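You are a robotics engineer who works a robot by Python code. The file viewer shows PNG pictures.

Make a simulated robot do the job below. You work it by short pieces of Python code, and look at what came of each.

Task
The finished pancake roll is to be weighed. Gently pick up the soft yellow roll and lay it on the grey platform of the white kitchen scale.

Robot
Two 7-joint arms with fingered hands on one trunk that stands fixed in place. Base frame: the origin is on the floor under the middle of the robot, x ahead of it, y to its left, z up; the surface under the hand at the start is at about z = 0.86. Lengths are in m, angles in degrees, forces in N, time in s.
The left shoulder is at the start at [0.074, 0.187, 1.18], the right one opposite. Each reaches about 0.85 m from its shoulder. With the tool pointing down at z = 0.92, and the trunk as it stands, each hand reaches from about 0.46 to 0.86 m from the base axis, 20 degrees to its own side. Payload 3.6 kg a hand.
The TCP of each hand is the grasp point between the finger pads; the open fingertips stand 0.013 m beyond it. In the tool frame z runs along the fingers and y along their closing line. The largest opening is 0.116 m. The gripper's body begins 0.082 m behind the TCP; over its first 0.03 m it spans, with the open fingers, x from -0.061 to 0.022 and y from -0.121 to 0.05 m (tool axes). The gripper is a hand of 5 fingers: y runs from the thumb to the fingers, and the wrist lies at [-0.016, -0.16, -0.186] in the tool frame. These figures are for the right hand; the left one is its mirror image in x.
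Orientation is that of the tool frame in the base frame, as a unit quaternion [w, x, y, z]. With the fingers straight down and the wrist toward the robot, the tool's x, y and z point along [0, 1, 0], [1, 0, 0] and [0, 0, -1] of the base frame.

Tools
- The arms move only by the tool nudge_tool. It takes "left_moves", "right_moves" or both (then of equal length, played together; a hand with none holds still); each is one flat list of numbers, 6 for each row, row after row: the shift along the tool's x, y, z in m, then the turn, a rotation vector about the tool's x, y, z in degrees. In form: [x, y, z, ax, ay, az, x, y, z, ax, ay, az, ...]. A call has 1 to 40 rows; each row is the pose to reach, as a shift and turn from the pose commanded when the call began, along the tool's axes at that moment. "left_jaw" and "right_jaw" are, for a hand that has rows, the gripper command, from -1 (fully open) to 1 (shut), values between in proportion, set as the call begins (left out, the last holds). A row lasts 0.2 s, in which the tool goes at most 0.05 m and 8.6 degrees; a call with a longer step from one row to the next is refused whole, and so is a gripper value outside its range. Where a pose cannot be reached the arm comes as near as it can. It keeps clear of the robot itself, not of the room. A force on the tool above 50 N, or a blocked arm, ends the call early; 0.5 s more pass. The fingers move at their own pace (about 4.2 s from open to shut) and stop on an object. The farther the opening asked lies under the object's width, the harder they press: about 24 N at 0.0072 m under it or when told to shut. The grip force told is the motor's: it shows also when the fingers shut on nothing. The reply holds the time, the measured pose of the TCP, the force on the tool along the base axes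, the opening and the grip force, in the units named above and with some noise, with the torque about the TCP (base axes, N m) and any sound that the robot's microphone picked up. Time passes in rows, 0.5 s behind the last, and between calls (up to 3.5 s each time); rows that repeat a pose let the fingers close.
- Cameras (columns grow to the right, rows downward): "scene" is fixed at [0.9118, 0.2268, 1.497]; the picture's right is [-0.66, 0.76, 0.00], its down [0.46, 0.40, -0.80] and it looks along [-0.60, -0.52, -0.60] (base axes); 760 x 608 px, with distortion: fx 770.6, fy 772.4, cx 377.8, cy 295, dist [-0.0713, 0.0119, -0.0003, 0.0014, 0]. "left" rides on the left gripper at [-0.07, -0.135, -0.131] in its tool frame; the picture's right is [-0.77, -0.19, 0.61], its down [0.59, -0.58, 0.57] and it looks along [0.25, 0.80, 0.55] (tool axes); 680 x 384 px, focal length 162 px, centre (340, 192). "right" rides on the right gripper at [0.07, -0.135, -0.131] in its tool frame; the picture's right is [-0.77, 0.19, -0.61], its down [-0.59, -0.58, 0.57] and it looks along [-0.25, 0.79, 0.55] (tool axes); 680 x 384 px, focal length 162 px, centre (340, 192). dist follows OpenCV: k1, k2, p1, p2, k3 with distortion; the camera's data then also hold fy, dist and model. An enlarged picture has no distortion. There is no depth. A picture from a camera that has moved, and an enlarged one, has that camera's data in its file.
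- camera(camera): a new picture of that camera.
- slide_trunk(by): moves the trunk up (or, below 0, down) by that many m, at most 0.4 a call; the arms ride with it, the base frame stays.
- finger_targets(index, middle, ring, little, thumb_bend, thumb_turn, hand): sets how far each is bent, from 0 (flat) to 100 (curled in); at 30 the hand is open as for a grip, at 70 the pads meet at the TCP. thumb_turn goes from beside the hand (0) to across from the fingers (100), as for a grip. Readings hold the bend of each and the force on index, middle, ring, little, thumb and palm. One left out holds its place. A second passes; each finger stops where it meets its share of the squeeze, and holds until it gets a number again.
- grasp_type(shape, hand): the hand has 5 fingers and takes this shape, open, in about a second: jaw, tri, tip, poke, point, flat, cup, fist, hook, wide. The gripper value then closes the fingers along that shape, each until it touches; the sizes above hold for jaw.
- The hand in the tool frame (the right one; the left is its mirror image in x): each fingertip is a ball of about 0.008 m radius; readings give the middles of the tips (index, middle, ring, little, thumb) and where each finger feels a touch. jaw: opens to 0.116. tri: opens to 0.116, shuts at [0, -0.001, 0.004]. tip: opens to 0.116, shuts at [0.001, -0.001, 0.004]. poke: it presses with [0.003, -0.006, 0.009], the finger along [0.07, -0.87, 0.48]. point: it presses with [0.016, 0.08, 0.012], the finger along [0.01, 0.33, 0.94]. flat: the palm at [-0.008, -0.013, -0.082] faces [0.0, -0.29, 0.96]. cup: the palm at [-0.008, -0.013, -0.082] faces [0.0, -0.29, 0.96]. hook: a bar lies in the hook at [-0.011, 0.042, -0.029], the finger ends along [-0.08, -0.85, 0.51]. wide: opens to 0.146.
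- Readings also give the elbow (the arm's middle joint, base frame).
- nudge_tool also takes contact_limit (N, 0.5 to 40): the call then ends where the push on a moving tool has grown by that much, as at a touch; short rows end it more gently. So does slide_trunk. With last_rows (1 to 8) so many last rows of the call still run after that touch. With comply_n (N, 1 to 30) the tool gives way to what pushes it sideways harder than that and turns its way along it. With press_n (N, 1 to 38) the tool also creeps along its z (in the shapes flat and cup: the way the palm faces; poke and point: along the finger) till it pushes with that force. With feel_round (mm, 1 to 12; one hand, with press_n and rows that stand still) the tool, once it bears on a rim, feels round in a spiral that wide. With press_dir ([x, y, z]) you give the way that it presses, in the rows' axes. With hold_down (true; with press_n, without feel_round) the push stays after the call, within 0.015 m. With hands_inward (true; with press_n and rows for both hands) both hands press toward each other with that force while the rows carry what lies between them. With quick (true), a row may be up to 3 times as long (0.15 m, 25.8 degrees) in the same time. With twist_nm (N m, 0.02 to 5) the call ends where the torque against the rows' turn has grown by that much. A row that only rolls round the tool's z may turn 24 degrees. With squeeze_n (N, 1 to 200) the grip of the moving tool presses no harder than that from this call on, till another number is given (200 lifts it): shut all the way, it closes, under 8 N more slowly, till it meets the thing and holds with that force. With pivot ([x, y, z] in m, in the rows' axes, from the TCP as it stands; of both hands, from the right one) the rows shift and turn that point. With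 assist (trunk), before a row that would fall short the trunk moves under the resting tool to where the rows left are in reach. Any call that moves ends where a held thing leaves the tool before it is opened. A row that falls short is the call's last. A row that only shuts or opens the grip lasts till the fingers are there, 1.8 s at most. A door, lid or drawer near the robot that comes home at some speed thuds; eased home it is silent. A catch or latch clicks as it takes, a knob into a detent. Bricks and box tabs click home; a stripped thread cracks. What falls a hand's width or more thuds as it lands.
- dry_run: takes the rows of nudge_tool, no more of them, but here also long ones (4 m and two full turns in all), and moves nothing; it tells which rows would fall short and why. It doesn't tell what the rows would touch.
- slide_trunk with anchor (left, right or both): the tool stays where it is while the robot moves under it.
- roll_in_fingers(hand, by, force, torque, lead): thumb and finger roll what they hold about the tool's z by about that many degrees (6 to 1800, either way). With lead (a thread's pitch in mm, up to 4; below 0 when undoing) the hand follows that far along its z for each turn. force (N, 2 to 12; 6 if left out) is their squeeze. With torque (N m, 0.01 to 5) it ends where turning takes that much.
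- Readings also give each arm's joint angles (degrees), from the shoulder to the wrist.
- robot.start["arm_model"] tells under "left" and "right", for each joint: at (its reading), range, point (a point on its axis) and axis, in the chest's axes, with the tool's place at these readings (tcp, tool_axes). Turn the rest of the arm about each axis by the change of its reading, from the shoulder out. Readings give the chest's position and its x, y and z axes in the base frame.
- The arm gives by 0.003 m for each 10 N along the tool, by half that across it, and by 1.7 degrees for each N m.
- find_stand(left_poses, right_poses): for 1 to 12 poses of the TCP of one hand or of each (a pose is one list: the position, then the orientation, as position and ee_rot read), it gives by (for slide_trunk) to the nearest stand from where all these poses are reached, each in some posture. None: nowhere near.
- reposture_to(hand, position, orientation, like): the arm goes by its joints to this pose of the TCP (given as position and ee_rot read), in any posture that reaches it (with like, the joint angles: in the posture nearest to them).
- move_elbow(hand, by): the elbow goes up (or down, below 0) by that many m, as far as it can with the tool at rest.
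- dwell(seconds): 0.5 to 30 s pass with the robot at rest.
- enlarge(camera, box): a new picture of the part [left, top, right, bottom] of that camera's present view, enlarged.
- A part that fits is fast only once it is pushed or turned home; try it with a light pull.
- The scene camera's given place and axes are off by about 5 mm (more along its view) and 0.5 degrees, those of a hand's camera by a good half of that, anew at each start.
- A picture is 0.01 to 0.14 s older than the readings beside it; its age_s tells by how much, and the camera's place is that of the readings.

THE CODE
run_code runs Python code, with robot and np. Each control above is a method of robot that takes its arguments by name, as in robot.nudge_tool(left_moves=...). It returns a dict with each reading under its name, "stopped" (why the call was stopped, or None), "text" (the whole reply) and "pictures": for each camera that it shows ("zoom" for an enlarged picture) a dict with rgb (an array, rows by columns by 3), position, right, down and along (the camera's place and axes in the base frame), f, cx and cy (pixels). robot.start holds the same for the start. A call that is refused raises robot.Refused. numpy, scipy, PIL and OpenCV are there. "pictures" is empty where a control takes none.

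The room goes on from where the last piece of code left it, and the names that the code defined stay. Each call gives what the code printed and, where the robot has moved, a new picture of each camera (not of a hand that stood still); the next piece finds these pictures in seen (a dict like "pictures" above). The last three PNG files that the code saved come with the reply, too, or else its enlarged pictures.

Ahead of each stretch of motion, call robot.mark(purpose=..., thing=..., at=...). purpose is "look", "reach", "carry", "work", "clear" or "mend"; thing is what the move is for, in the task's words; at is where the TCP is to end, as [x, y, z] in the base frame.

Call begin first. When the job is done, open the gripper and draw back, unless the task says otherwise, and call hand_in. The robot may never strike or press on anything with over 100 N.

Request:
begin()

```text
The code runs in /workdir/runs/start0.
time: 0.0
left_position: [0.5957, -0.0582, 1.1487]
left_ee_rot: [0.0, 0.707, 0.707, -0.001]
left_contact_force: [0.7, -0.6, -0.1]
left_ft_torque: [0.02, -0.01, -0.01]
left_grip_width: 0.1157
left_finger_force: 0.0
left_shape: jaw
left_bend: [30.0, 30.0, 30.0, 30.0, 30.0, 98.0]
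left_finger forces: [0.0, 0.0, 0.0, 0.0, 0.0, 0.1]
left_fingertips: [[-0.0085, 0.0664, 0.0053], [0.0092, 0.0667, 0.0051], [0.0273, 0.0655, 0.0002], [0.0435, 0.0667, -0.0199], [0.0005, -0.0666, 0.0043]]
left_joint angles: [86.4, 17.0, -30.5, 93.1, 26.1, -113.3, 53.5]
left_elbow: [0.3861, 0.1709, 1.1456]
right_position: [0.3902, -0.4469, 1.1438]
right_ee_rot: [-0.001, 0.707, 0.707, 0.001]
right_contact_force: [-0.8, 0.1, -0.4]
right_ft_torque: [0.0, 0.01, 0.0]
right_grip_width: 0.1159
right_finger_force: 0.0
right_shape: jaw
right_bend: [30.0, 30.0, 30.0, 30.0, 30.0, 98.0]
right_finger forces: [0.0, 0.1, 0.0, 0.0, 0.1, 0.0]
right_fingertips: [[0.009, 0.0663, 0.0045], [-0.0105, 0.0652, 0.0051], [-0.028, 0.0658, 0.0001], [-0.044, 0.066, -0.0205], [-0.0005, -0.0667, 0.0041]]
right_joint angles: [69.6, 143.0, -64.4, 119.8, 125.2, -38.4, -4.2]
right_elbow: [-0.0581, -0.4256, 1.3352]
trunk travel left (down, up): [-0.358, 0.404]
chest position: [0.0327, -0.0008, 1.1656]
chest axes: [[0.994, 0.0002, -0.109], [-0.0002, 1.0, 0.0004], [0.109, -0.0003, 0.994]]
at 0 s; pictures: scene, right, left
```

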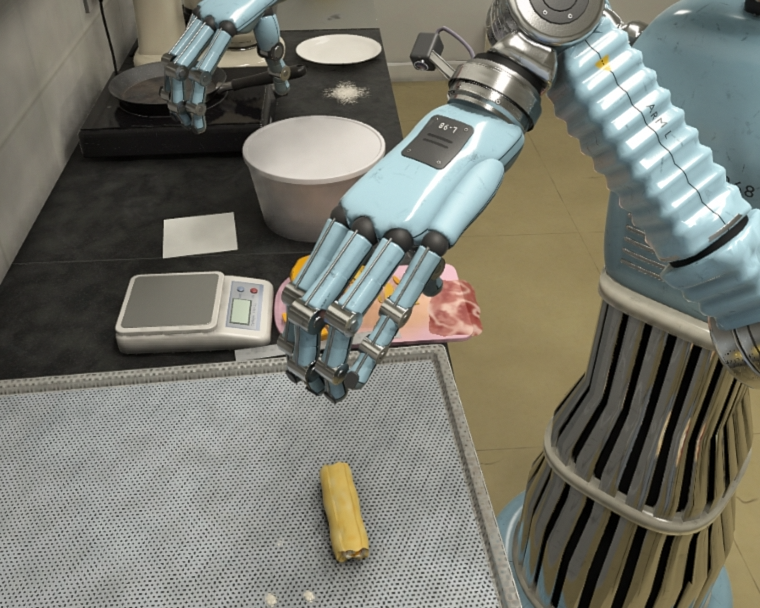

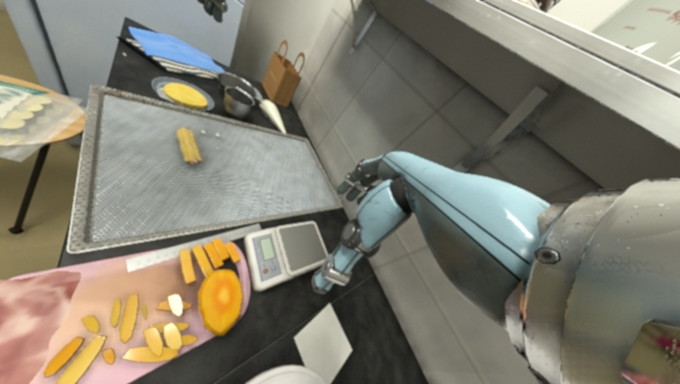

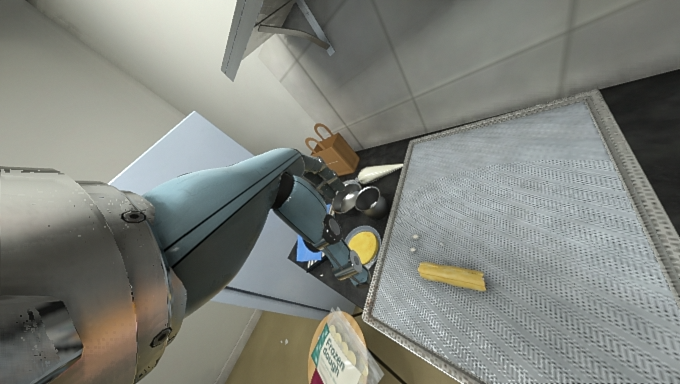

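```python
from PIL import Image
import cv2
s=robot.start
print(s.keys())
for k,p in s['pictures'].items():
    print(k,{a:(b if a!='rgb' else b.shape) for a,b in p.items()})
print(s['arm_model'])
z1=robot.enlarge(camera='scene',box=[280,450,410,580])['pictures']['zoom']
z2=robot.enlarge(camera='scene',box=[100,240,300,380])['pictures']['zoom']
z3=robot.enlarge(camera='left',box=[400,240,510,310])['pictures']['zoom']
for i,z in enumerate([z1,z2,z3]):
    print({a:(b if a!='rgb' else b.shape) for a,b in z.items()})
    Image.fromarray(z['rgb']).save(f'z{i}.png')
```

```text
dict_keys(['stopped', 'text', 'time', 'left_position', 'left_ee_rot', 'left_contact_force', 'left_ft_torque', 'left_grip_width', 'left_finger_force', 'left_shape', 'left_bend', 'left_finger forces', 'left_fingertips', 'left_joint angles', 'left_elbow', 'right_position', 'right_ee_rot', 'right_contact_force', 'right_ft_torque', 'right_grip_width', 'right_finger_force', 'right_shape', 'right_bend', 'right_finger forces', 'right_fingertips', 'right_joint angles', 'right_elbow', 'trunk travel left (down, up)', 'chest position', 'chest axes', 'pictures', 'arm_model'])
scene {'position': array([0.9118, 0.2268, 1.497 ]), 'right': array([-0.6553,  0.7554,  0.    ]), 'down': array([ 0.4569,  0.3963, -0.7964]), 'along': array([-0.6015, -0.5219, -0.6048]), 'f': 770.6, 'cx': 377.8, 'cy': 295.0, 'fy': 772.4, 'dist': array([-0.0713,  0.0119, -0.0003,  0.0014,  0.    ]), 'model': 'radial', 'age_s': 0.075, 'rgb': (608, 760, 3)}
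right {'position': array([ 0.2563, -0.3775,  1.2754]), 'right': array([ 0.1901, -0.7686,  0.6108]), 'down': array([-0.5768, -0.5908, -0.5641]), 'along': array([ 0.7945, -0.245 , -0.5557]), 'f': 162.3, 'cx': 340.0, 'cy': 192.0, 'age_s': 0.081, 'rgb': (384, 680, 3)}
left {'position': array([ 0.4616, -0.1275,  1.2806]), 'right': array([-0.187 , -0.769 , -0.6112]), 'down': array([-0.5764,  0.5898, -0.5657]), 'along': array([ 0.7955,  0.2465, -0.5535]), 'f': 162.3, 'cx': 340.0, 'cy': 192.0, 'age_s': 0.077, 'rgb': (384, 680, 3)}
{'left': {'at': [86.37, 17.03, -30.46, 93.1, 26.07, -113.29, 53.49], 'range': [[-66.0, 170.0], [-23.0, 147.0], [-147.0, 147.0], [2.0, 144.0], [-164.0, 164.0], [-115.0, 115.0], [-172.0, 172.0]], 'point': [[0.0197, 0.125, 0.0001], [0.0397, 0.1875, 0.018], [0.1331, 0.189, 0.0123], [0.3526, 0.1709, 0.0186], [0.3817, 0.1022, 0.0801], [0.3815, -0.0423, 0.2122], [0.4261, -0.0424, 0.18]], 'axis': [[0.0, -0.9554, -0.2952], [0.063, -0.2946, 0.9535], [-0.998, -0.0159, 0.061], [-0.0344, -0.6743, -0.7377], [0.0011, 0.7381, -0.6747], [-0.47, -0.5952, -0.6518], [-0.8112, 0.0001, 0.5848]], 'slides': [False, False, False, False, False, False, False], 'tcp': [0.5608, -0.0586, 0.0443], 'tool_axes': [[-0.0002, 1.0, -0.0003], [0.9941, 0.0002, 0.1081], [0.1081, -0.0003, -0.9941]]}, 'right': {'at': [69.6, 142.96, -64.41, 119.76, 125.24, -38.36, -4.23], 'range': [[-66.0, 170.0], [-23.0, 147.0], [-147.0, 147.0], [2.0, 144.0], [-164.0, 164.0], [-115.0, 115.0], [-172.0, 172.0]], 'point': [[0.0197, -0.1242, 0.0001], [0.0385, -0.1883, 0.0127], [-0.0128, -0.2552, 0.0534], [-0.1081, -0.4247, 0.157], [-0.0179, -0.4535, 0.1764], [0.1775, -0.4621, 0.185], [0.2222, -0.462, 0.1529]], 'axis': [[-0.0001, -0.9552, 0.2959], [-0.3484, -0.2773, -0.8954], [-0.5481, -0.7147, 0.4346], [-0.0143, 0.5275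, 0.8495], [0.9981, -0.0441, 0.0441], [-0.0414, -0.9973, -0.0607], [0.8116, 0.0019, -0.5842]], 'slides': [False, False, False, False, False, False, False], 'tcp': [0.357, -0.4455, 0.0173], 'tool_axes': [[-0.0017, 1.0, 0.0009], [0.9941, 0.0016, 0.1089], [0.1089, 0.0011, -0.9941]]}}
{'position': array([0.9118, 0.2268, 1.497 ]), 'right': array([-0.6553,  0.7554,  0.    ]), 'down': array([ 0.4569,  0.3963, -0.7964]), 'along': array([-0.6015, -0.5219, -0.6048]), 'f': 3528.7, 'cx': 532.9, 'cy': -710.6, 'age_s': 0.075, 'rgb': (607, 760, 3)}
{'position': array([0.9118, 0.2268, 1.497 ]), 'right': array([-0.6553,  0.7554,  0.    ]), 'down': array([ 0.4569,  0.3963, -0.7964]), 'along': array([-0.6015, -0.5219, -0.6048]), 'f': 2882.1, 'cx': 1051.4, 'cy': 246.4, 'age_s': 0.075, 'rgb': (607, 760, 3)}
{'position': array([ 0.4616, -0.1275,  1.2806]), 'right': array([-0.187 , -0.769 , -0.6112]), 'down': array([-0.5764,  0.5898, -0.5657]), 'along': array([ 0.7955,  0.2465, -0.5535]), 'f': 890.6, 'cx': -290.9, 'cy': -263.3, 'age_s': 0.077, 'rgb': (384, 680, 3)}
at 0 s; pictures: z0.png, z1.png, z2.png
```

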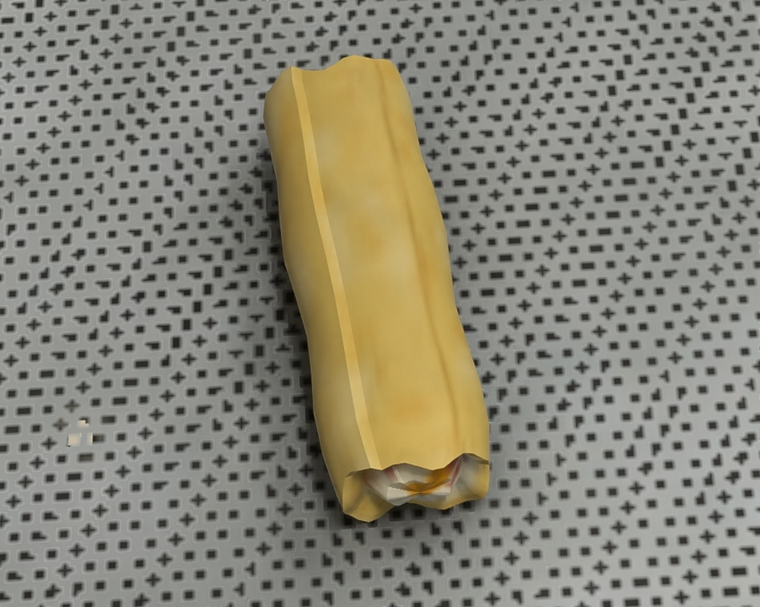

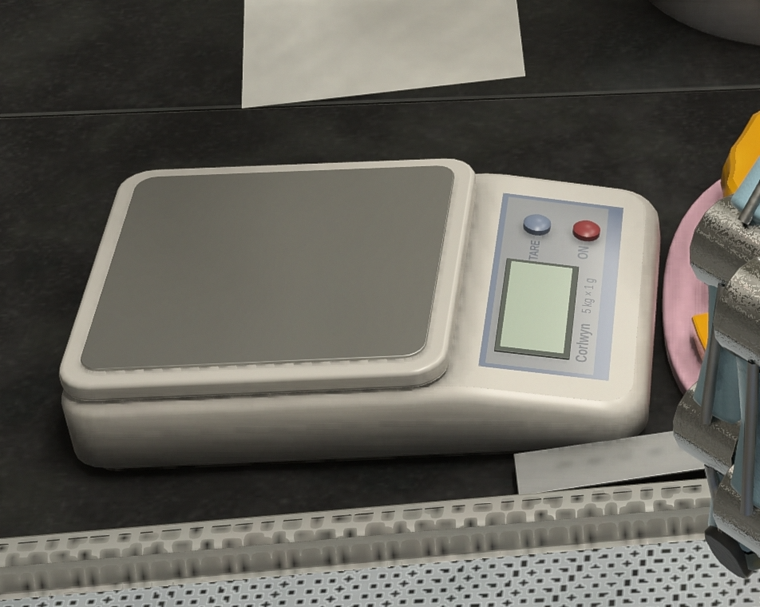

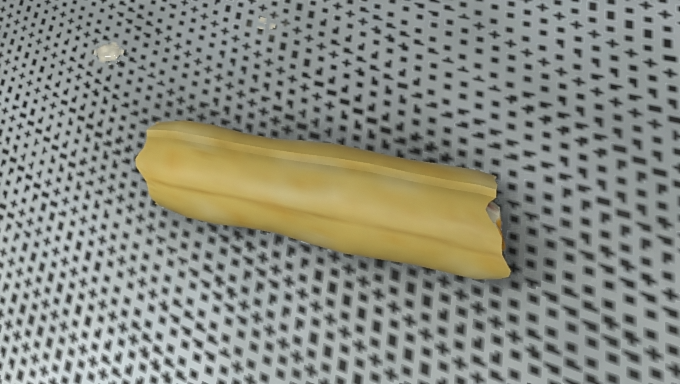

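```python
z4=robot.enlarge(camera='right',box=[150,115,240,175])['pictures']['zoom']
z5=robot.enlarge(camera='right',box=[225,210,355,300])['pictures']['zoom']
z6=robot.enlarge(camera='scene',box=[240,440,440,608])['pictures']['zoom']
for i,z in enumerate([z4,z5,z6]):
    print({a:(b if a!='rgb' else b.shape) for a,b in z.items()})
    Image.fromarray(z['rgb']).save(f'z{i}.png')
```

```text
{'position': array([ 0.2563, -0.3775,  1.2754]), 'right': array([ 0.1901, -0.7686,  0.6108]), 'down': array([-0.5768, -0.5908, -0.5641]), 'along': array([ 0.7945, -0.245 , -0.5557]), 'f': 1039.0, 'cx': 1268.0, 'cy': 492.8, 'age_s': 0.081, 'rgb': (384, 680, 3)}
{'position': array([ 0.2563, -0.3775,  1.2754]), 'right': array([ 0.1901, -0.7686,  0.6108]), 'down': array([-0.5768, -0.5908, -0.5641]), 'along': array([ 0.7945, -0.245 , -0.5557]), 'f': 692.7, 'cx': 553.3, 'cy': -76.8, 'age_s': 0.081, 'rgb': (384, 680, 3)}
{'position': array([0.9118, 0.2268, 1.497 ]), 'right': array([-0.6553,  0.7554,  0.    ]), 'down': array([ 0.4569,  0.3963, -0.7964]), 'along': array([-0.6015, -0.5219, -0.6048]), 'f': 2720.1, 'cx': 516.3, 'cy': -512.1, 'age_s': 0.075, 'rgb': (607, 760, 3)}
at 0 s; pictures: z0.png, z1.png, z2.png
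```

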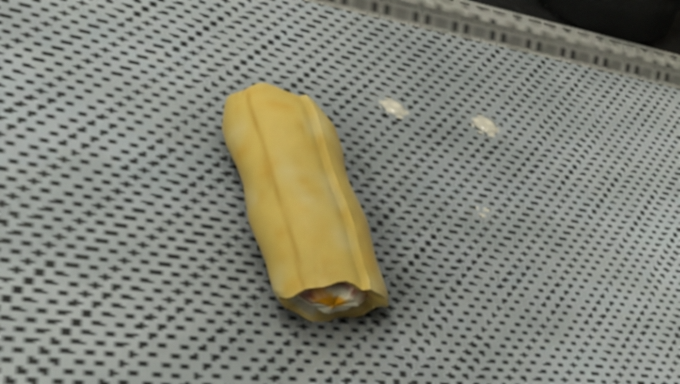

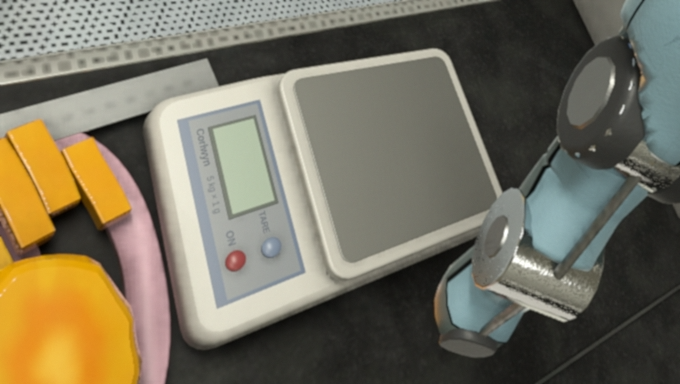

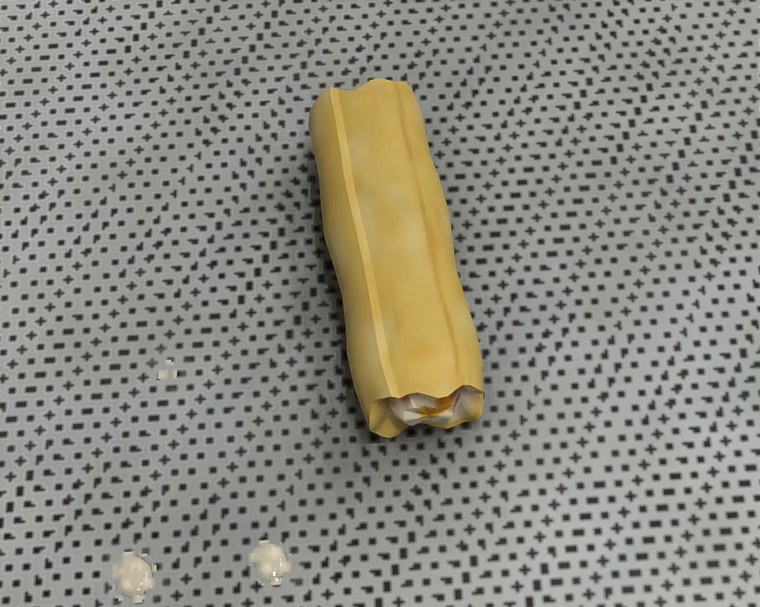

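```python
np.set_printoptions(precision=4,suppress=True)
def ray(p,u,v):
    if 'dist' in p:
        K=np.array([[p['f'],0,p['cx']],[0,p['fy'],p['cy']],[0,0,1]])
        x,y=cv2.undistortPoints(np.array([[[u,v]]],float),K,np.array(p['dist']))[0,0]
    else:
        x=(u-p['cx'])/p['f'];y=(v-p['cy'])/p['f']
    d=np.array(p['along'])+x*np.array(p['right'])+y*np.array(p['down'])
    return np.array(p['position']),d/np.linalg.norm(d)
def tri(*obs):
    A=np.zeros((3,3));b=np.zeros(3);rs=[ray(*o) for o in obs]
    for o,d in rs:
        M=np.eye(3)-np.outer(d,d);A+=M;b+=M@o
    X=np.linalg.solve(A,b)
    return X,np.array([np.linalg.norm(np.cross(X-o,d)) for o,d in rs])
def atz(p,u,v,z):
    o,d=ray(p,u,v);return o+d*(z-o[2])/d[2]
def proj(p,X):
    d=np.array(X)-p['position'];x=d@p['right']/(d@p['along']);y=d@p['down']/(d@p['along'])
    if 'dist' in p:
        k1,k2,p1,p2,k3=p['dist'];r2=x*x+y*y;k=1+k1*r2+k2*r2*r2
        x,y=x*k+2*p1*x*y+p2*(r2+2*x*x),y*k+p1*(r2+2*y*y)+2*p2*x*y
        return np.array([p['cx']+p['f']*x,p['cy']+p['fy']*y])
    return np.array([p['cx']+p['f']*x,p['cy']+p['f']*y])
print('blob1',tri((z6,269,561),(z4,393,108),(z3,108,51)))
print('blob2',tri((z6,133,574),(z4,485,126)))
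print('blob3',tri((z6,167,371),(z4,483,211),(z3,267,23)))
print('seam near end(+y)',tri((z1,378,468),(z4,304,97),(z3,148,133)))
print('seam far end(-y)',tri((z1,297,68),(z4,366,290),(z3,496,192)))
print('line near end',tri((z1,462,455),(z4,247,89),(z3,146,180)))
print('line far end',tri((z1,376,59),(z4,303,289),(z3,503,255)))
print('scale')
print('red',tri((z2,586,229),(z5,235,261)))
print('blue',tri((z2,537,223),(z5,271,247)))
print('c1',tri((z2,423,354),(z5,294,81)))
print('c2',tri((z2,80,368),(z5,442,56)))
print('c3',tri((z2,455,166),(z5,346,264)))
print('lcd',tri((z2,570,359),(z5,208,126)),tri((z2,506,259),(z5,277,205)))
```

```text
blob1 (array([ 0.6647, -0.0784,  0.8615]), array([0.0057, 0.0007, 0.0058]))
blob2 (array([ 0.6881, -0.0999,  0.8605]), array([0.0029, 0.0029]))
blob3 (array([ 0.6427, -0.1398,  0.8616]), array([0.0061, 0.0003, 0.0058]))
seam near end(+y) (array([ 0.6187, -0.0766,  0.8826]), array([0.0061, 0.0008, 0.0054]))
seam far end(-y) (array([ 0.5548, -0.1607,  0.8826]), array([0.0061, 0.0005, 0.0056]))
line near end (array([ 0.605 , -0.0661,  0.8819]), array([0.006 , 0.0009, 0.0051]))
line far end (array([ 0.5406, -0.1496,  0.8813]), array([0.0059, 0.0004, 0.0055]))
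scale
red (array([ 0.4036, -0.4378,  0.884 ]), array([0.0038, 0.0038]))
blue (array([ 0.4158, -0.4496,  0.8879]), array([0.004, 0.004]))
c1 (array([ 0.4967, -0.4118,  0.899 ]), array([0.0046, 0.0046]))
c2 (array([ 0.5743, -0.4895,  0.9   ]), array([0.0042, 0.0042]))
c3 (array([ 0.4211, -0.4867,  0.899 ]), array([0.0047, 0.0047]))
lcd (array([ 0.456 , -0.3876,  0.8838]), array([0.0042, 0.0042])) (array([ 0.4362, -0.442 ,  0.8874]), array([0.0036, 0.0036]))
at 0 s; pictures: none, as the robot has not moved
```

```python
from scipy.optimize import least_squares
from scipy.spatial.transform import Rotation as Rot
obs={
'b1':[('s',z6,269,561),('r',z4,393,108),('l',z3,108,51)],
'b2':[('s',z6,133,574),('r',z4,485,126)],
'b3':[('s',z6,167,371),('r',z4,483,211),('l',z3,267,23)],
'sn':[('s',z1,378,468),('r',z4,304,97),('l',z3,148,133)],
'sf':[('s',z1,297,68),('r',z4,366,290),('l',z3,496,192)],
'ln':[('s',z1,462,455),('r',z4,247,89),('l',z3,146,180)],
'lf':[('s',z1,376,59),('r',z4,303,289),('l',z3,503,255)],
'red':[('s',z2,586,229),('r',z5,235,261)],
'blue':[('s',z2,537,223),('r',z5,271,247)],
'c1':[('s',z2,423,354),('r',z5,294,81)],
'c2':[('s',z2,80,368),('r',z5,442,56)],
'c3':[('s',z2,455,166),('r',z5,346,264)],
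'l1':[('s',z2,570,359),('r',z5,208,126)],
'l2':[('s',z2,506,259),('r',z5,277,205)]}
def corr(p,c):
    q=dict(p);R=Rot.from_rotvec(c[3:]).as_matrix()
    q['position']=p['position']+c[:3]
    for k in('right','down','along'):q[k]=R@p[k]
    return q
names=list(obs)
X0=np.array([tri(*[o[1:] for o in obs[n]])[0] for n in names])
def res(x):
    C={'s':x[:6],'r':x[6:12],'l':x[12:18]};X=x[18:].reshape(-1,3);r=[]
    for n,P in zip(names,X):
        for c,p,u,v in obs[n]:
            r+=list((proj(corr(p,C[c]),P)-[u,v])/p['f']/0.0012)
    r+=list(x[:3]/0.005)+list(x[3:6]/np.radians(.5))
    for k in(6,12): r+=list(x[k:k+3]/0.003)+list(x[k+3:k+6]/np.radians(.3))
    return np.array(r)
sol=least_squares(res,np.r_[np.zeros(18),X0.ravel()])
x=sol.x;C={'s':x[:6],'r':x[6:12],'l':x[12:18]}
for k in C:print(k,C[k][:3],np.degrees(C[k][3:]))
P=dict(zip(names,x[18:].reshape(-1,3)))
for n in P:print(n,P[n])
print(sol.cost)
zc=corr(z1,C['s'])
for uv in [(264,110),(283,260),(315,420),(342,505),(410,100),(448,245),(487,420),(489,490)]:
    print(uv,atz(zc,*uv,0.871))
zc=corr(z3,C['l'])
for uv in [(180,121),(330,143),(490,172),(180,214),(330,248),(495,277)]:
    print(uv,atz(zc,*uv,0.871))
def Rtool(yaw,pitch=0):
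    # tool y heading = yaw ; pitch: turn about tool x
    R0=np.array([[0,1,0],[1,0,0],[0,0,-1.]]).T
    return Rot.from_euler('z',yaw,degrees=True).as_matrix()@R0@Rot.from_euler('x',pitch,degrees=True).as_matrix()
def quat(R):
    q=Rot.from_matrix(R).as_quat();return [q[3],q[0],q[1],q[2]]
def Rq(q): return Rot.from_quat([q[1],q[2],q[3],q[0]]).as_matrix()
g=[0.58,-0.113,0.875]+quat(Rtool(-37));pl=[0.498,-0.488,0.915]+quat(Rtool(-45))
for h in('left','right'):
    for nm,ps in(('g',[g]),('pl',[pl]),('both',[g,pl])):
        print(h,nm,robot.find_stand(**{h+'_poses':ps})['text'])
```

```text
s [ 0.0012 -0.0024  0.0006] [-0.4217 -0.0351  0.1673]
r [ 0.0004 -0.0005  0.0009] [-0.0072 -0.1484  0.0025]
l [-0.0008  0.0014 -0.0012] [ 0.153   0.1294 -0.0007]
b1 [ 0.6645 -0.0805  0.8651]
b2 [ 0.6894 -0.104   0.8651]
b3 [ 0.6424 -0.1418  0.8652]
sn [ 0.6187 -0.0791  0.8861]
sf [ 0.5553 -0.1625  0.886 ]
ln [ 0.6048 -0.0688  0.8857]
lf [ 0.5409 -0.1515  0.885 ]
red [ 0.4061 -0.4408  0.8895]
blue [ 0.4183 -0.4527  0.8933]
c1 [ 0.4993 -0.4154  0.9041]
c2 [ 0.5769 -0.4928  0.9047]
c3 [ 0.424  -0.4901  0.9043]
l1 [ 0.4584 -0.3912  0.8892]
l2 [ 0.4385 -0.4449  0.8926]
5.62860151693484
(264, 110) [ 0.5598 -0.1694  0.871 ]
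(283, 260) [ 0.5866 -0.1373  0.871 ]
(315, 420) [ 0.6112 -0.104   0.871 ]
(342, 505) [ 0.6221 -0.0859  0.871 ]
(410, 100) [ 0.5362 -0.1464  0.871 ]
(448, 245) [ 0.5603 -0.1129  0.871 ]
(487, 420) [ 0.5878 -0.077   0.871 ]
(489, 490) [ 0.6    -0.0657  0.871 ]
(180, 121) [ 0.623  -0.0907  0.871 ]
(330, 143) [ 0.5925 -0.1318  0.871 ]
(490, 172) [ 0.5644 -0.1667  0.871 ]
(180, 214) [ 0.594  -0.0711  0.871 ]
(330, 248) [ 0.5645 -0.1097  0.871 ]
(495, 277) [ 0.5397 -0.1462  0.871 ]
left g by: 0.0
left pl by: None
left both by: None
right g by: 0.0
right pl by: 0.0
right both by: 0.0
at 0 s; pictures: scene
```

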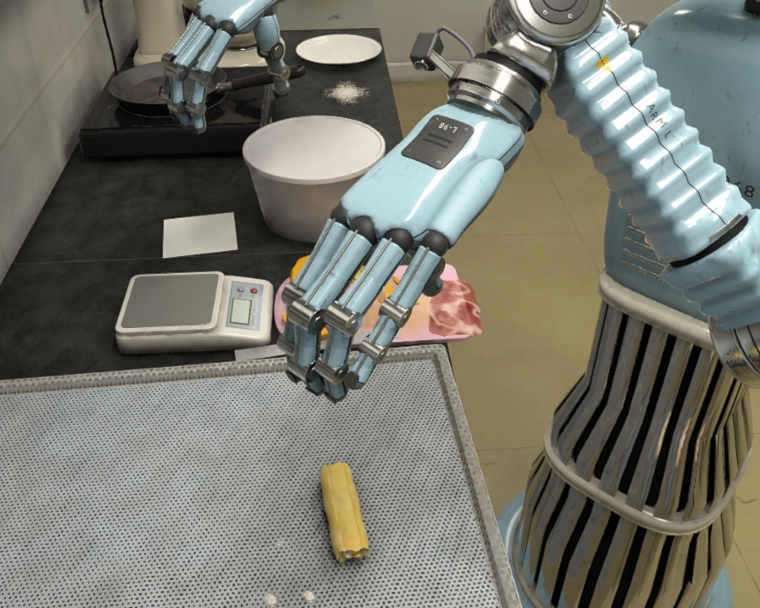

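```python
from scipy.spatial.transform import Slerp
L=s['pictures']['left']
for uv in [(290,255),(360,308),(360,150),(410,138),(600,88),(365,317)]: print(uv,atz(L,*uv,0.86))
def mj(t): t=np.clip(t,0,1);return t*t*(3-2*t)
def rows(p0,R0,poses):
    out=[]
    for p,R in poses:
        out+=list(R0.T@(np.array(p)-p0))+list(np.degrees(Rot.from_matrix(R0.T@R).as_rotvec()))
    return [float(v) for v in out]
def bez(pts,t):
    pts=[np.array(p,float) for p in pts]
    while len(pts)>1: pts=[a*(1-t)+b*t for a,b in zip(pts,pts[1:])]
    return pts[0]
def path(pts,Ra,Rb,n,N=None,delay=0):
    N=N or n;sl=Slerp([0,1],Rot.from_matrix([Ra,Rb]))
    ts=np.linspace(0,1,400);Q=np.array([bez(pts,t) for t in ts]);d=np.r_[0,np.cumsum(np.linalg.norm(np.diff(Q,axis=0),axis=1))]
    o=[]
    for i in range(1,N+1):
        a=float(mj((i-delay)/n));t=np.interp(a*d[-1],d,ts) if d[-1]>0 else a
        o.append((bez(pts,t),sl(a).as_matrix()))
    return o
pL=np.array(s['left_position']);RL=Rq(s['left_ee_rot']);pR=np.array(s['right_position']);RR=Rq(s['right_ee_rot'])
Rg=Rtool(-37.5);cen=np.array([0.5795,-0.117,0.873])
pre=cen+Rg[:,0]*0.004;pre[2]=0.95
lp=path([pL,[0.56,0.21,1.15]],RL,RL,10,16)
rp=path([pR,[0.52,-0.22,1.10],pre+[0,0,0.07],pre],RR,Rg,16)
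lm=rows(pL,RL,lp);rm=rows(pR,RR,rp)
print(np.linalg.norm(np.diff(np.array(rm).reshape(-1,6)[:,:3],axis=0),axis=1).max())
print(robot.dry_run(left_moves=lm,right_moves=rm)['text'])
ext=[([*pre[:2],0.876],Rg),([*pre[:2],0.96],Rg),([0.5,-0.49,0.96],Rtool(-45)),([0.5,-0.49,0.915],Rtool(-45))]
print(robot.dry_run(left_moves=lm+lm[-6:]*4,right_moves=rm+rows(pR,RR,ext))['text'])
```

```text
(290, 255) [0.9143 0.3848 0.86  ]
(360, 308) [0.6084 0.1059 0.86  ]
(360, 150) [ 1.2651 -0.1283  0.86  ]
(410, 138) [ 1.0679 -0.3157  0.86  ]
(600, 88) [ 0.7726 -0.6176  0.86  ]
(365, 317) [0.5869 0.0986 0.86  ]
0.04223988247895011
every row is in reach
left fingertips at the last pose, as now bent (base frame): [[0.625, 0.2, 1.145], [0.625, 0.219, 1.145], [0.625, 0.237, 1.15], [0.625, 0.253, 1.17], [0.492, 0.209, 1.146]]
right fingertips at the last pose, as now bent (base frame): [[0.639, -0.146, 0.945], [0.627, -0.161, 0.945], [0.616, -0.175, 0.95], [0.606, -0.188, 0.97], [0.528, -0.072, 0.946]]
every row is in reach
left fingertips at the last pose, as now bent (base frame): [[0.625, 0.2, 1.145], [0.625, 0.219, 1.145], [0.625, 0.237, 1.15], [0.625, 0.253, 1.17], [0.492, 0.209, 1.146]]
right fingertips at the last pose, as now bent (base frame): [[0.553, -0.529, 0.91], [0.539, -0.543, 0.91], [0.526, -0.556, 0.915], [0.515, -0.567, 0.935], [0.452, -0.442, 0.911]]
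at 0 s; pictures: scene
```

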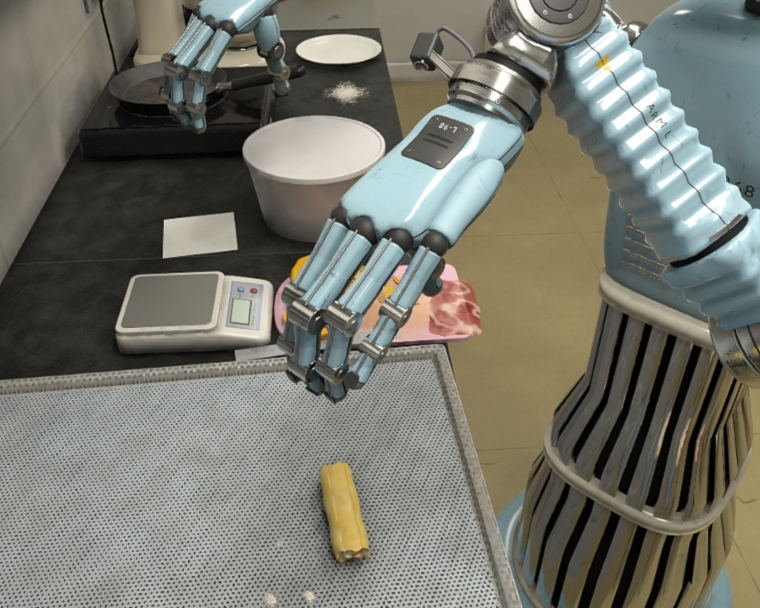

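```python
pre[2]=0.93
rp=path([pR,[0.52,-0.22,1.10],pre+[0,0,0.08],pre],RR,Rg,16)
rm=rows(pR,RR,rp)
robot.mark(purpose='reach',thing='soft yellow roll',at=[float(v) for v in pre])
r=robot.nudge_tool(left_moves=lm,right_moves=rm,right_jaw=-0.15)
print(r['text'])
```

```text
time: 3.8
left_position: [0.5591, 0.209, 1.1492]
left_ee_rot: [0.0, 0.707, 0.707, -0.001]
left_contact_force: [0.4, 0.6, 0.2]
left_ft_torque: [-0.01, -0.02, -0.01]
left_grip_width: 0.1157
left_finger_force: 0.1
left_shape: jaw
left_bend: [30.0, 30.0, 30.0, 30.0, 30.0, 98.0]
left_finger forces: [0.0, 0.1, 0.1, 0.0, 0.0, 0.0]
left_fingertips: [[-0.0085, 0.0664, 0.0053], [0.0092, 0.0667, 0.0051], [0.0273, 0.0655, 0.0002], [0.0435, 0.0667, -0.0199], [0.0005, -0.0666, 0.0043]]
left_joint angles: [70.3, 71.5, -25.9, 116.5, 63.8, -92.7, 51.5]
left_elbow: [0.2668, 0.4375, 1.1865]
right_position: [0.5799, -0.113, 0.9289]
right_ee_rot: [0.001, 0.897, 0.442, -0.002]
right_contact_force: [0.6, 0.3, 0.7]
right_ft_torque: [0.02, -0.01, -0.02]
right_grip_width: 0.0664
right_finger_force: 0.0
right_shape: jaw
right_bend: [47.0, 47.0, 47.0, 47.0, 47.0, 100.0]
right_finger forces: [0.1, 0.0, 0.0, 0.0, 0.0, 0.0]
right_fingertips: [[0.0093, 0.0411, 0.0049], [-0.0105, 0.0409, 0.004], [-0.0271, 0.0424, 0.0006], [-0.0439, 0.0452, -0.0156], [-0.0009, -0.0417, 0.0051]]
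right_joint angles: [79.3, 42.6, -72.2, 106.3, 37.3, -107.7, 110.6]
right_elbow: [0.36, -0.3047, 1.1322]
left joints allow a turn about the tool's z of: [100.0, -110.0]
right joints allow a turn about the tool's z of: [70.0, -70.0]
trunk travel left (down, up): [-0.358, 0.404]
chest position: [0.0329, -0.0003, 1.1653]
chest axes: [[0.994, -0.0001, -0.1092], [0.0001, 1.0, -0.0001], [0.1092, 0.0001, 0.994]]
at 4 s; pictures: scene, right, left
```

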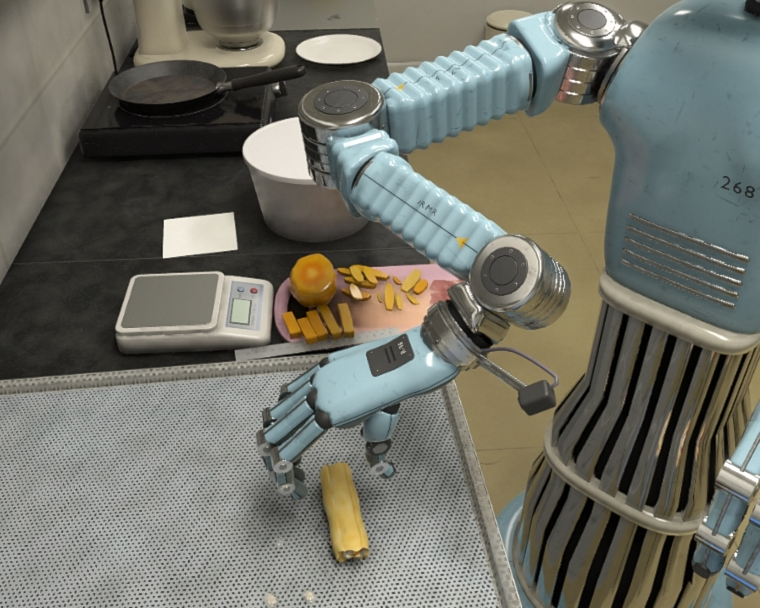

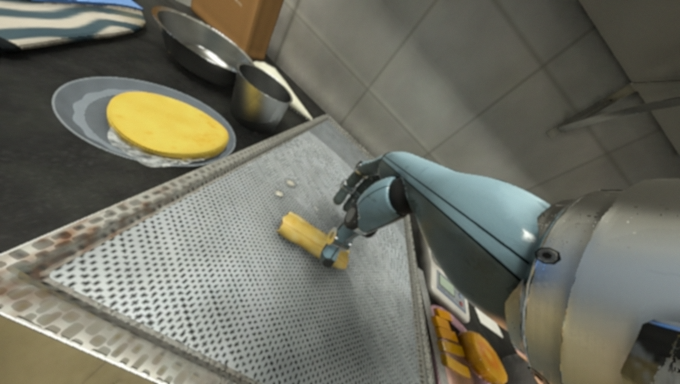

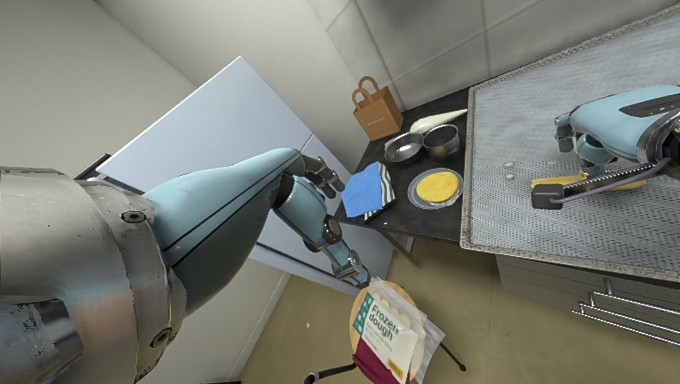

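```python
z7=robot.enlarge(camera='right',box=[255,170,375,280])['pictures']['zoom']
z8=robot.enlarge(camera='scene',box=[240,410,440,608])['pictures']['zoom']
z9=robot.enlarge(camera='right',box=[255,172,345,240])['pictures']['zoom']
for i,z in enumerate([z7,z8,z9]):
    im=Image.fromarray(z['rgb'])
    if i!=1: im=im.resize((1360,768),Image.LANCZOS)
    im.save(f'z{i}.png')
for n in ['b1','b2','b3','sn','sf','ln','lf']:
    print(n,proj(z7,P[n])*2,proj(z9,P[n])*2)
Rm=Rq(r['right_ee_rot']);pm=np.array(r['right_position'])
for t in r['right_fingertips']:
    X=pm+Rm@t;print(X,proj(corr(z8,C['s']),X),proj(z7,X)*2)
```

```text
b1 [432.8786 162.2665] [449.5445 239.8205]
b2 [512.2104  89.4511] [577.8864 122.0207]
b3 [686.9336 262.9028] [860.5515 402.6287]
sn [505.1348 297.6303] [566.4396 458.8104]
sf [920.5852 571.3409] [1238.5501  901.6158]
ln [463.6911 365.8488] [499.3925 569.1735]
lf [905.2062 651.4971] [1213.67   1031.2916]
[ 0.6181 -0.1307  0.924 ] [266.7271 257.4598] [826.8634 215.5551]
[ 0.6059 -0.1463  0.9249] [259.6136 205.1734] [903.8443 269.173 ]
[ 0.597  -0.1603  0.9284] [248.07   158.2689] [975.5482 300.9638]
[ 0.589  -0.1753  0.9447] [229.7999  85.6967] [1089.883   298.2977]
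[ 0.5463 -0.0883  0.9238] [524.23  189.326] [763.9762 607.4117]
at 4 s; pictures: z0.png, z1.png, z2.png
```

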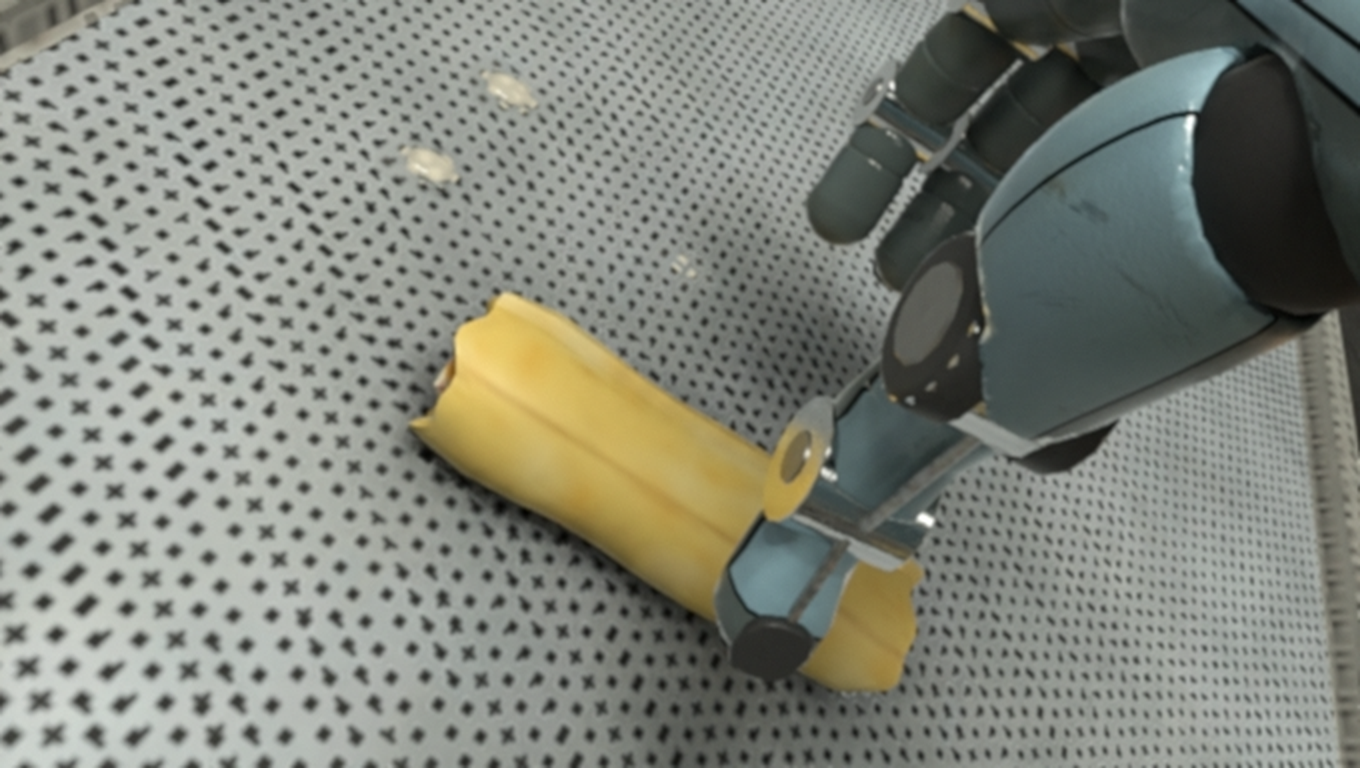

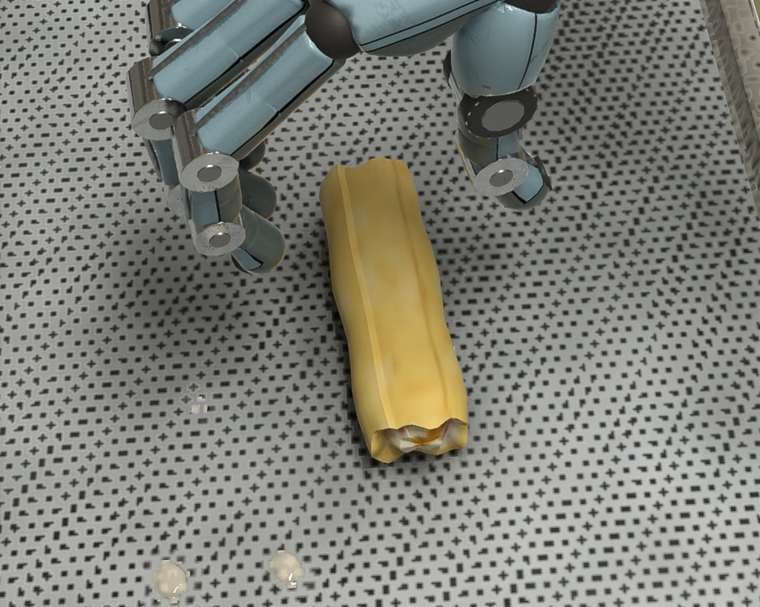

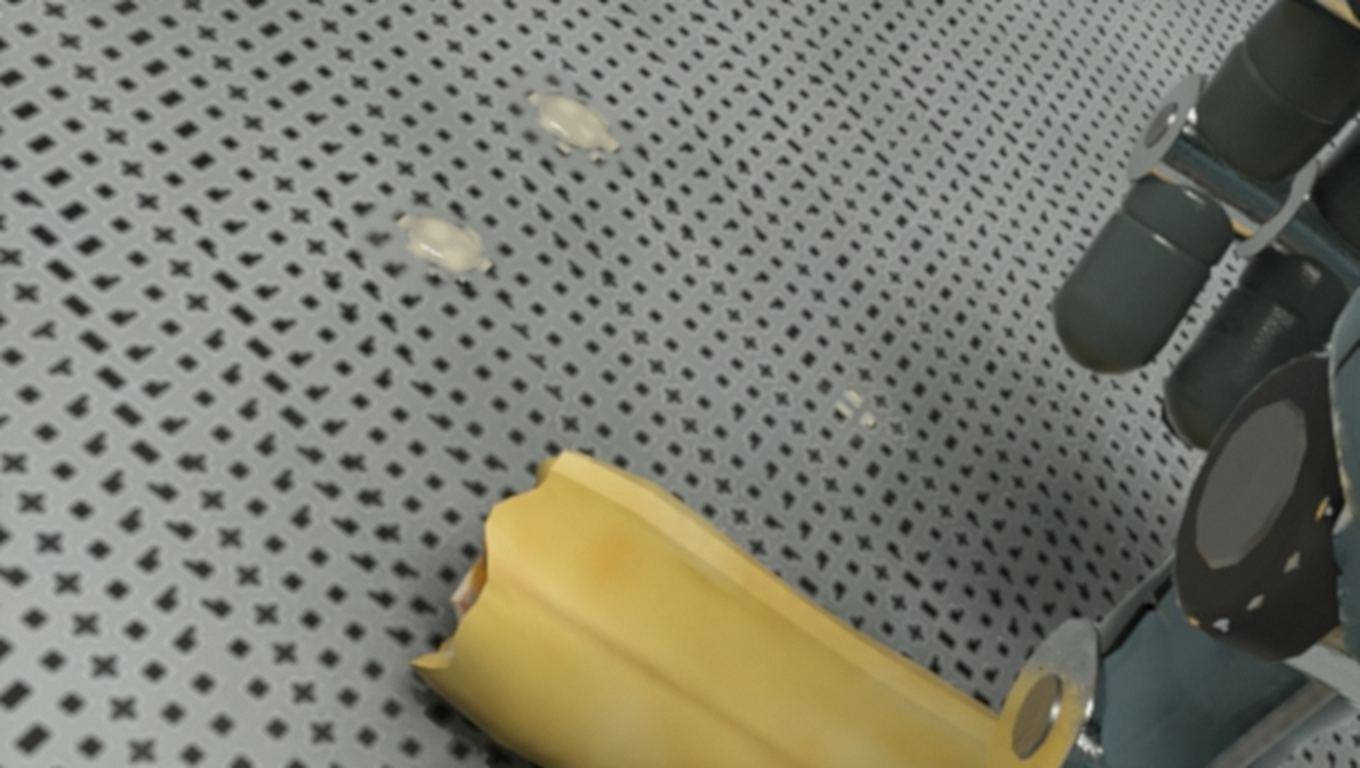

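```python
obs['b1'].append(('r',z9,445/2,244/2));obs['b2'].append(('r',z9,574/2,124/2));obs['b3'].append(('r',z9,856/2,408/2))
obs['sn'].append(('r',z9,562/2,460/2));obs['ln'].append(('r',z9,488/2,570/2));obs['lf'].append(('r',z7,905/2,657/2))
X0=np.array([P[n] for n in names])
sol=least_squares(res,np.r_[x[:18],X0.ravel()])
x=sol.x;C={'s':x[:6],'r':x[6:12],'l':x[12:18]};P=dict(zip(names,x[18:].reshape(-1,3)))
for n in P:print(n,P[n])
ax=Rg[:,0];ay=Rg[:,1]
zc=corr(z1,C['s'])
E=np.array([atz(zc,*uv,0.875) for uv in [(264,110),(283,260),(300,320),(315,420),(410,100),(448,245),(457,310),(487,420)]])
print(np.c_[E@ax,E@ay])
mx=np.mean([P[n]@ax for n in('sn','sf','ln','lf')]);my=(E@ay)[[1,2,5,6]].mean()
cen=ax*mx+ay*my+[0,0,0.875];print('centre',cen,[P[n]@ax for n in('sn','sf','ln','lf')])
gp=cen+ax*0.003;gp[2]=0.8785
print(gp,pm)
assert np.linalg.norm((gp-pm)[:2])<0.01
dp=path([pm,[gp[0],gp[1],0.91],gp],Rm,Rg,8)
robot.mark(purpose='reach',thing='soft yellow roll',at=[float(v) for v in gp])
r=robot.nudge_tool(right_moves=rows(pm,Rm,dp),contact_limit=3)
def show(r):
    print('stopped',r['stopped'])
    print('\n'.join(l for l in r['text'].split('\n') if not l.startswith(('left','chest','trunk'))))
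show(r)
def zooms(*a):
    out=[]
    for i,(c,b) in enumerate(a):
        z=robot.enlarge(camera=c,box=b)['pictures']['zoom'];im=Image.fromarray(z['rgb'])
        if c!='scene': im=im.resize((1360,768),Image.LANCZOS)
        im.save(f'z{i}.png');out.append(z)
    return out
Z=zooms(('right',[280,150,420,280]),('scene',[240,420,440,608]))
```

```text
b1 [ 0.6647 -0.0798  0.8659]
b2 [ 0.6897 -0.1032  0.866 ]
b3 [ 0.6428 -0.141   0.8655]
sn [ 0.6191 -0.0784  0.887 ]
sf [ 0.5556 -0.1618  0.8863]
ln [ 0.6055 -0.0678  0.8861]
lf [ 0.5411 -0.1508  0.8853]
red [ 0.4065 -0.44    0.8896]
blue [ 0.4186 -0.4519  0.8935]
c1 [ 0.4996 -0.4147  0.9042]
c2 [ 0.5772 -0.4918  0.9049]
c3 [ 0.4243 -0.4892  0.9044]
l1 [ 0.4587 -0.3905  0.8893]
l2 [ 0.4388 -0.4441  0.8927]
[[0.2102 0.5474]
 [0.2517 0.549 ]
 [0.2677 0.5477]
 [0.2928 0.5482]
 [0.214  0.5148]
 [0.255  0.5136]
 [0.2719 0.5147]
 [0.2999 0.5136]]
centre [ 0.5811 -0.1153  0.875 ] [np.float64(0.314690543834142), np.float64(0.2098631866107794), np.float64(0.31480698616311314), np.float64(0.2097533766383036)]
[ 0.583  -0.1129  0.8785] [ 0.5799 -0.113   0.9289]
stopped None
time: 6.5
right_position: [0.5859, -0.113, 0.8784]
right_ee_rot: [0.0, 0.897, 0.442, 0.001]
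right_contact_force: [0.2, 0.3, 1.0]
right_ft_torque: [-0.01, 0.03, 0.0]
right_grip_width: 0.0664
right_finger_force: 0.0
right_shape: jaw
right_bend: [47.0, 47.0, 47.0, 47.0, 47.0, 100.0]
right_finger forces: [0.0, 0.1, 0.0, 0.0, 0.0, 0.0]
right_fingertips: [[0.0093, 0.0411, 0.0049], [-0.0105, 0.0409, 0.004], [-0.0271, 0.0424, 0.0006], [-0.0439, 0.0452, -0.0156], [-0.0009, -0.0417, 0.0051]]
right_joint angles: [75.4, 40.3, -75.9, 102.5, 32.5, -103.1, 113.0]
right_elbow: [0.3581, -0.304, 1.1075]
right joints allow a turn about the tool's z of: [70.0, -80.0]
at 7 s; pictures: scene, right, z0.png, z1.png
```

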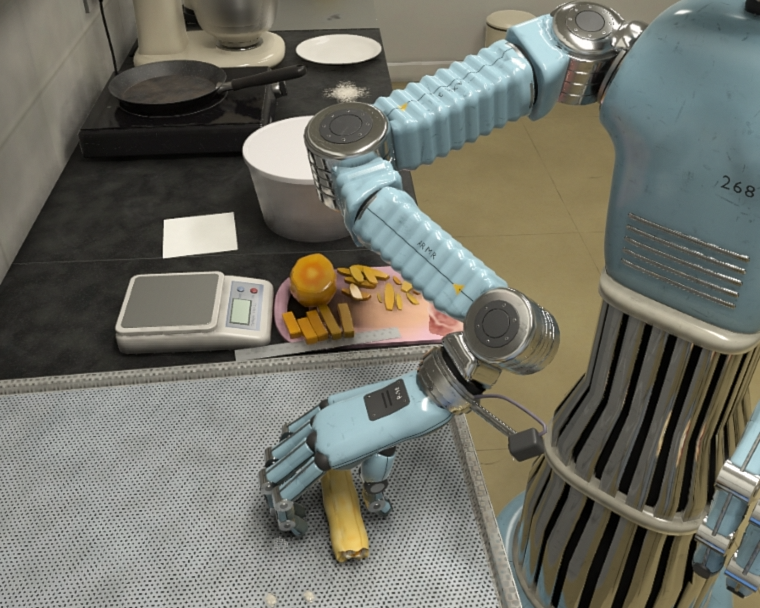

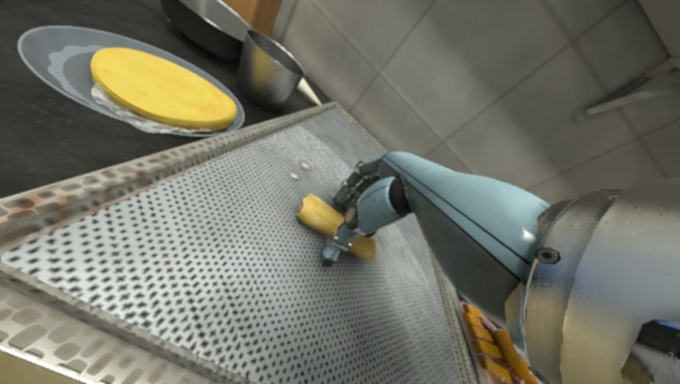

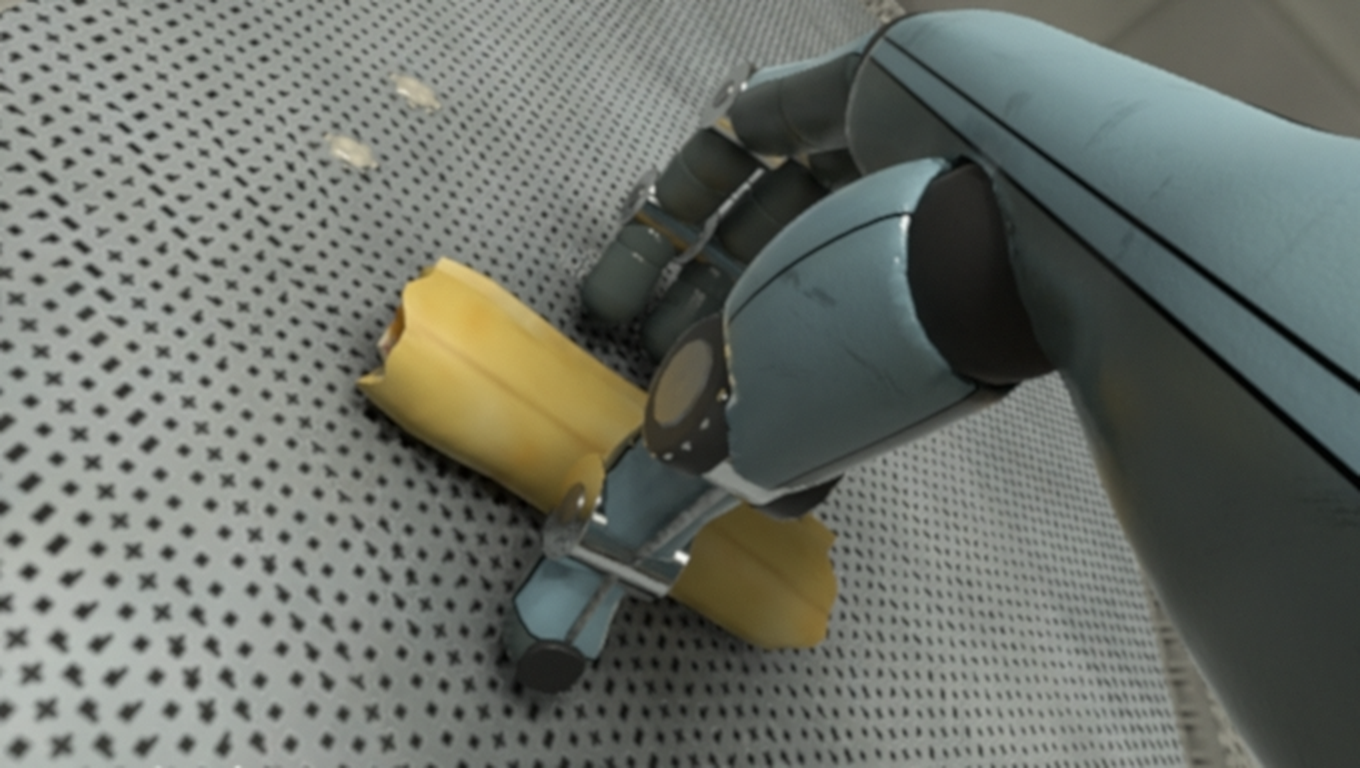

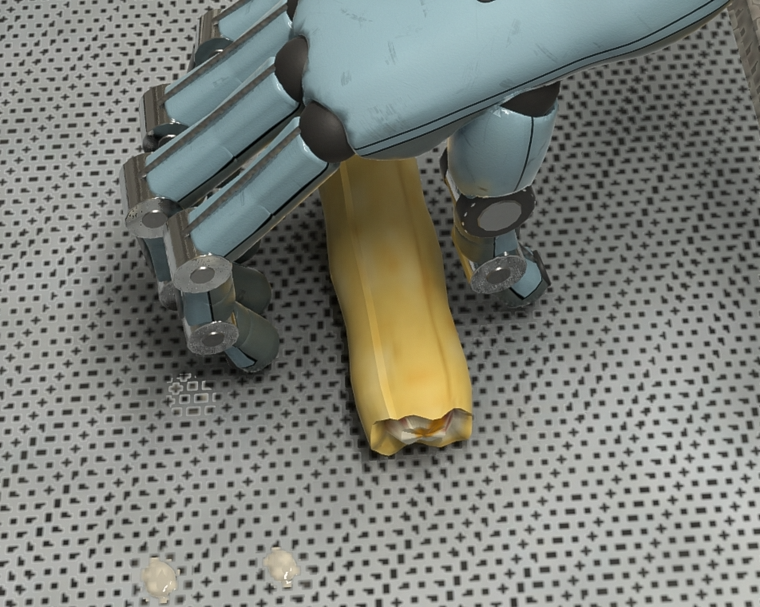

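```python
robot.mark(purpose='reach',thing='soft yellow roll',at=[float(v) for v in gp])
mv=[0,-0.001,0.0002,0,0,0]+[0,-0.002,0.0004,0,0,0]*9
r=robot.nudge_tool(right_moves=mv,right_jaw=0.58,squeeze_n=2)
show(r)
Z=zooms(('right',[280,150,420,280]),('scene',[240,420,440,608]))
```

```text
stopped None
time: 9.4
right_position: [0.5828, -0.1115, 0.8794]
right_ee_rot: [0.0, 0.897, 0.442, 0.001]
right_contact_force: [1.0, -1.2, 0.3]
right_mean force: [-0.04, -0.04, 0.03]
right_ft_torque: [-0.03, -0.02, -0.02]
right_grip_width: 0.0267
right_finger_force: 2.3
right_shape: jaw
right_bend: [61.0, 61.0, 64.0, 65.0, 60.0, 100.0]
right_finger forces: [0.1, 0.1, 0.0, 0.0, 0.0, 0.0]
right_fingertips: [[0.0084, 0.0208, 0.0051], [-0.0097, 0.0203, 0.0052], [-0.0265, 0.0171, -0.0007], [-0.0441, 0.0189, -0.0163], [-0.0003, -0.0222, 0.0035]]
right_joint angles: [75.4, 40.2, -76.0, 102.8, 32.4, -103.4, 113.2]
right_elbow: [0.3581, -0.304, 1.1075]
right joints allow a turn about the tool's z of: [70.0, -80.0]
at 9 s; pictures: scene, right, z0.png, z1.png
```

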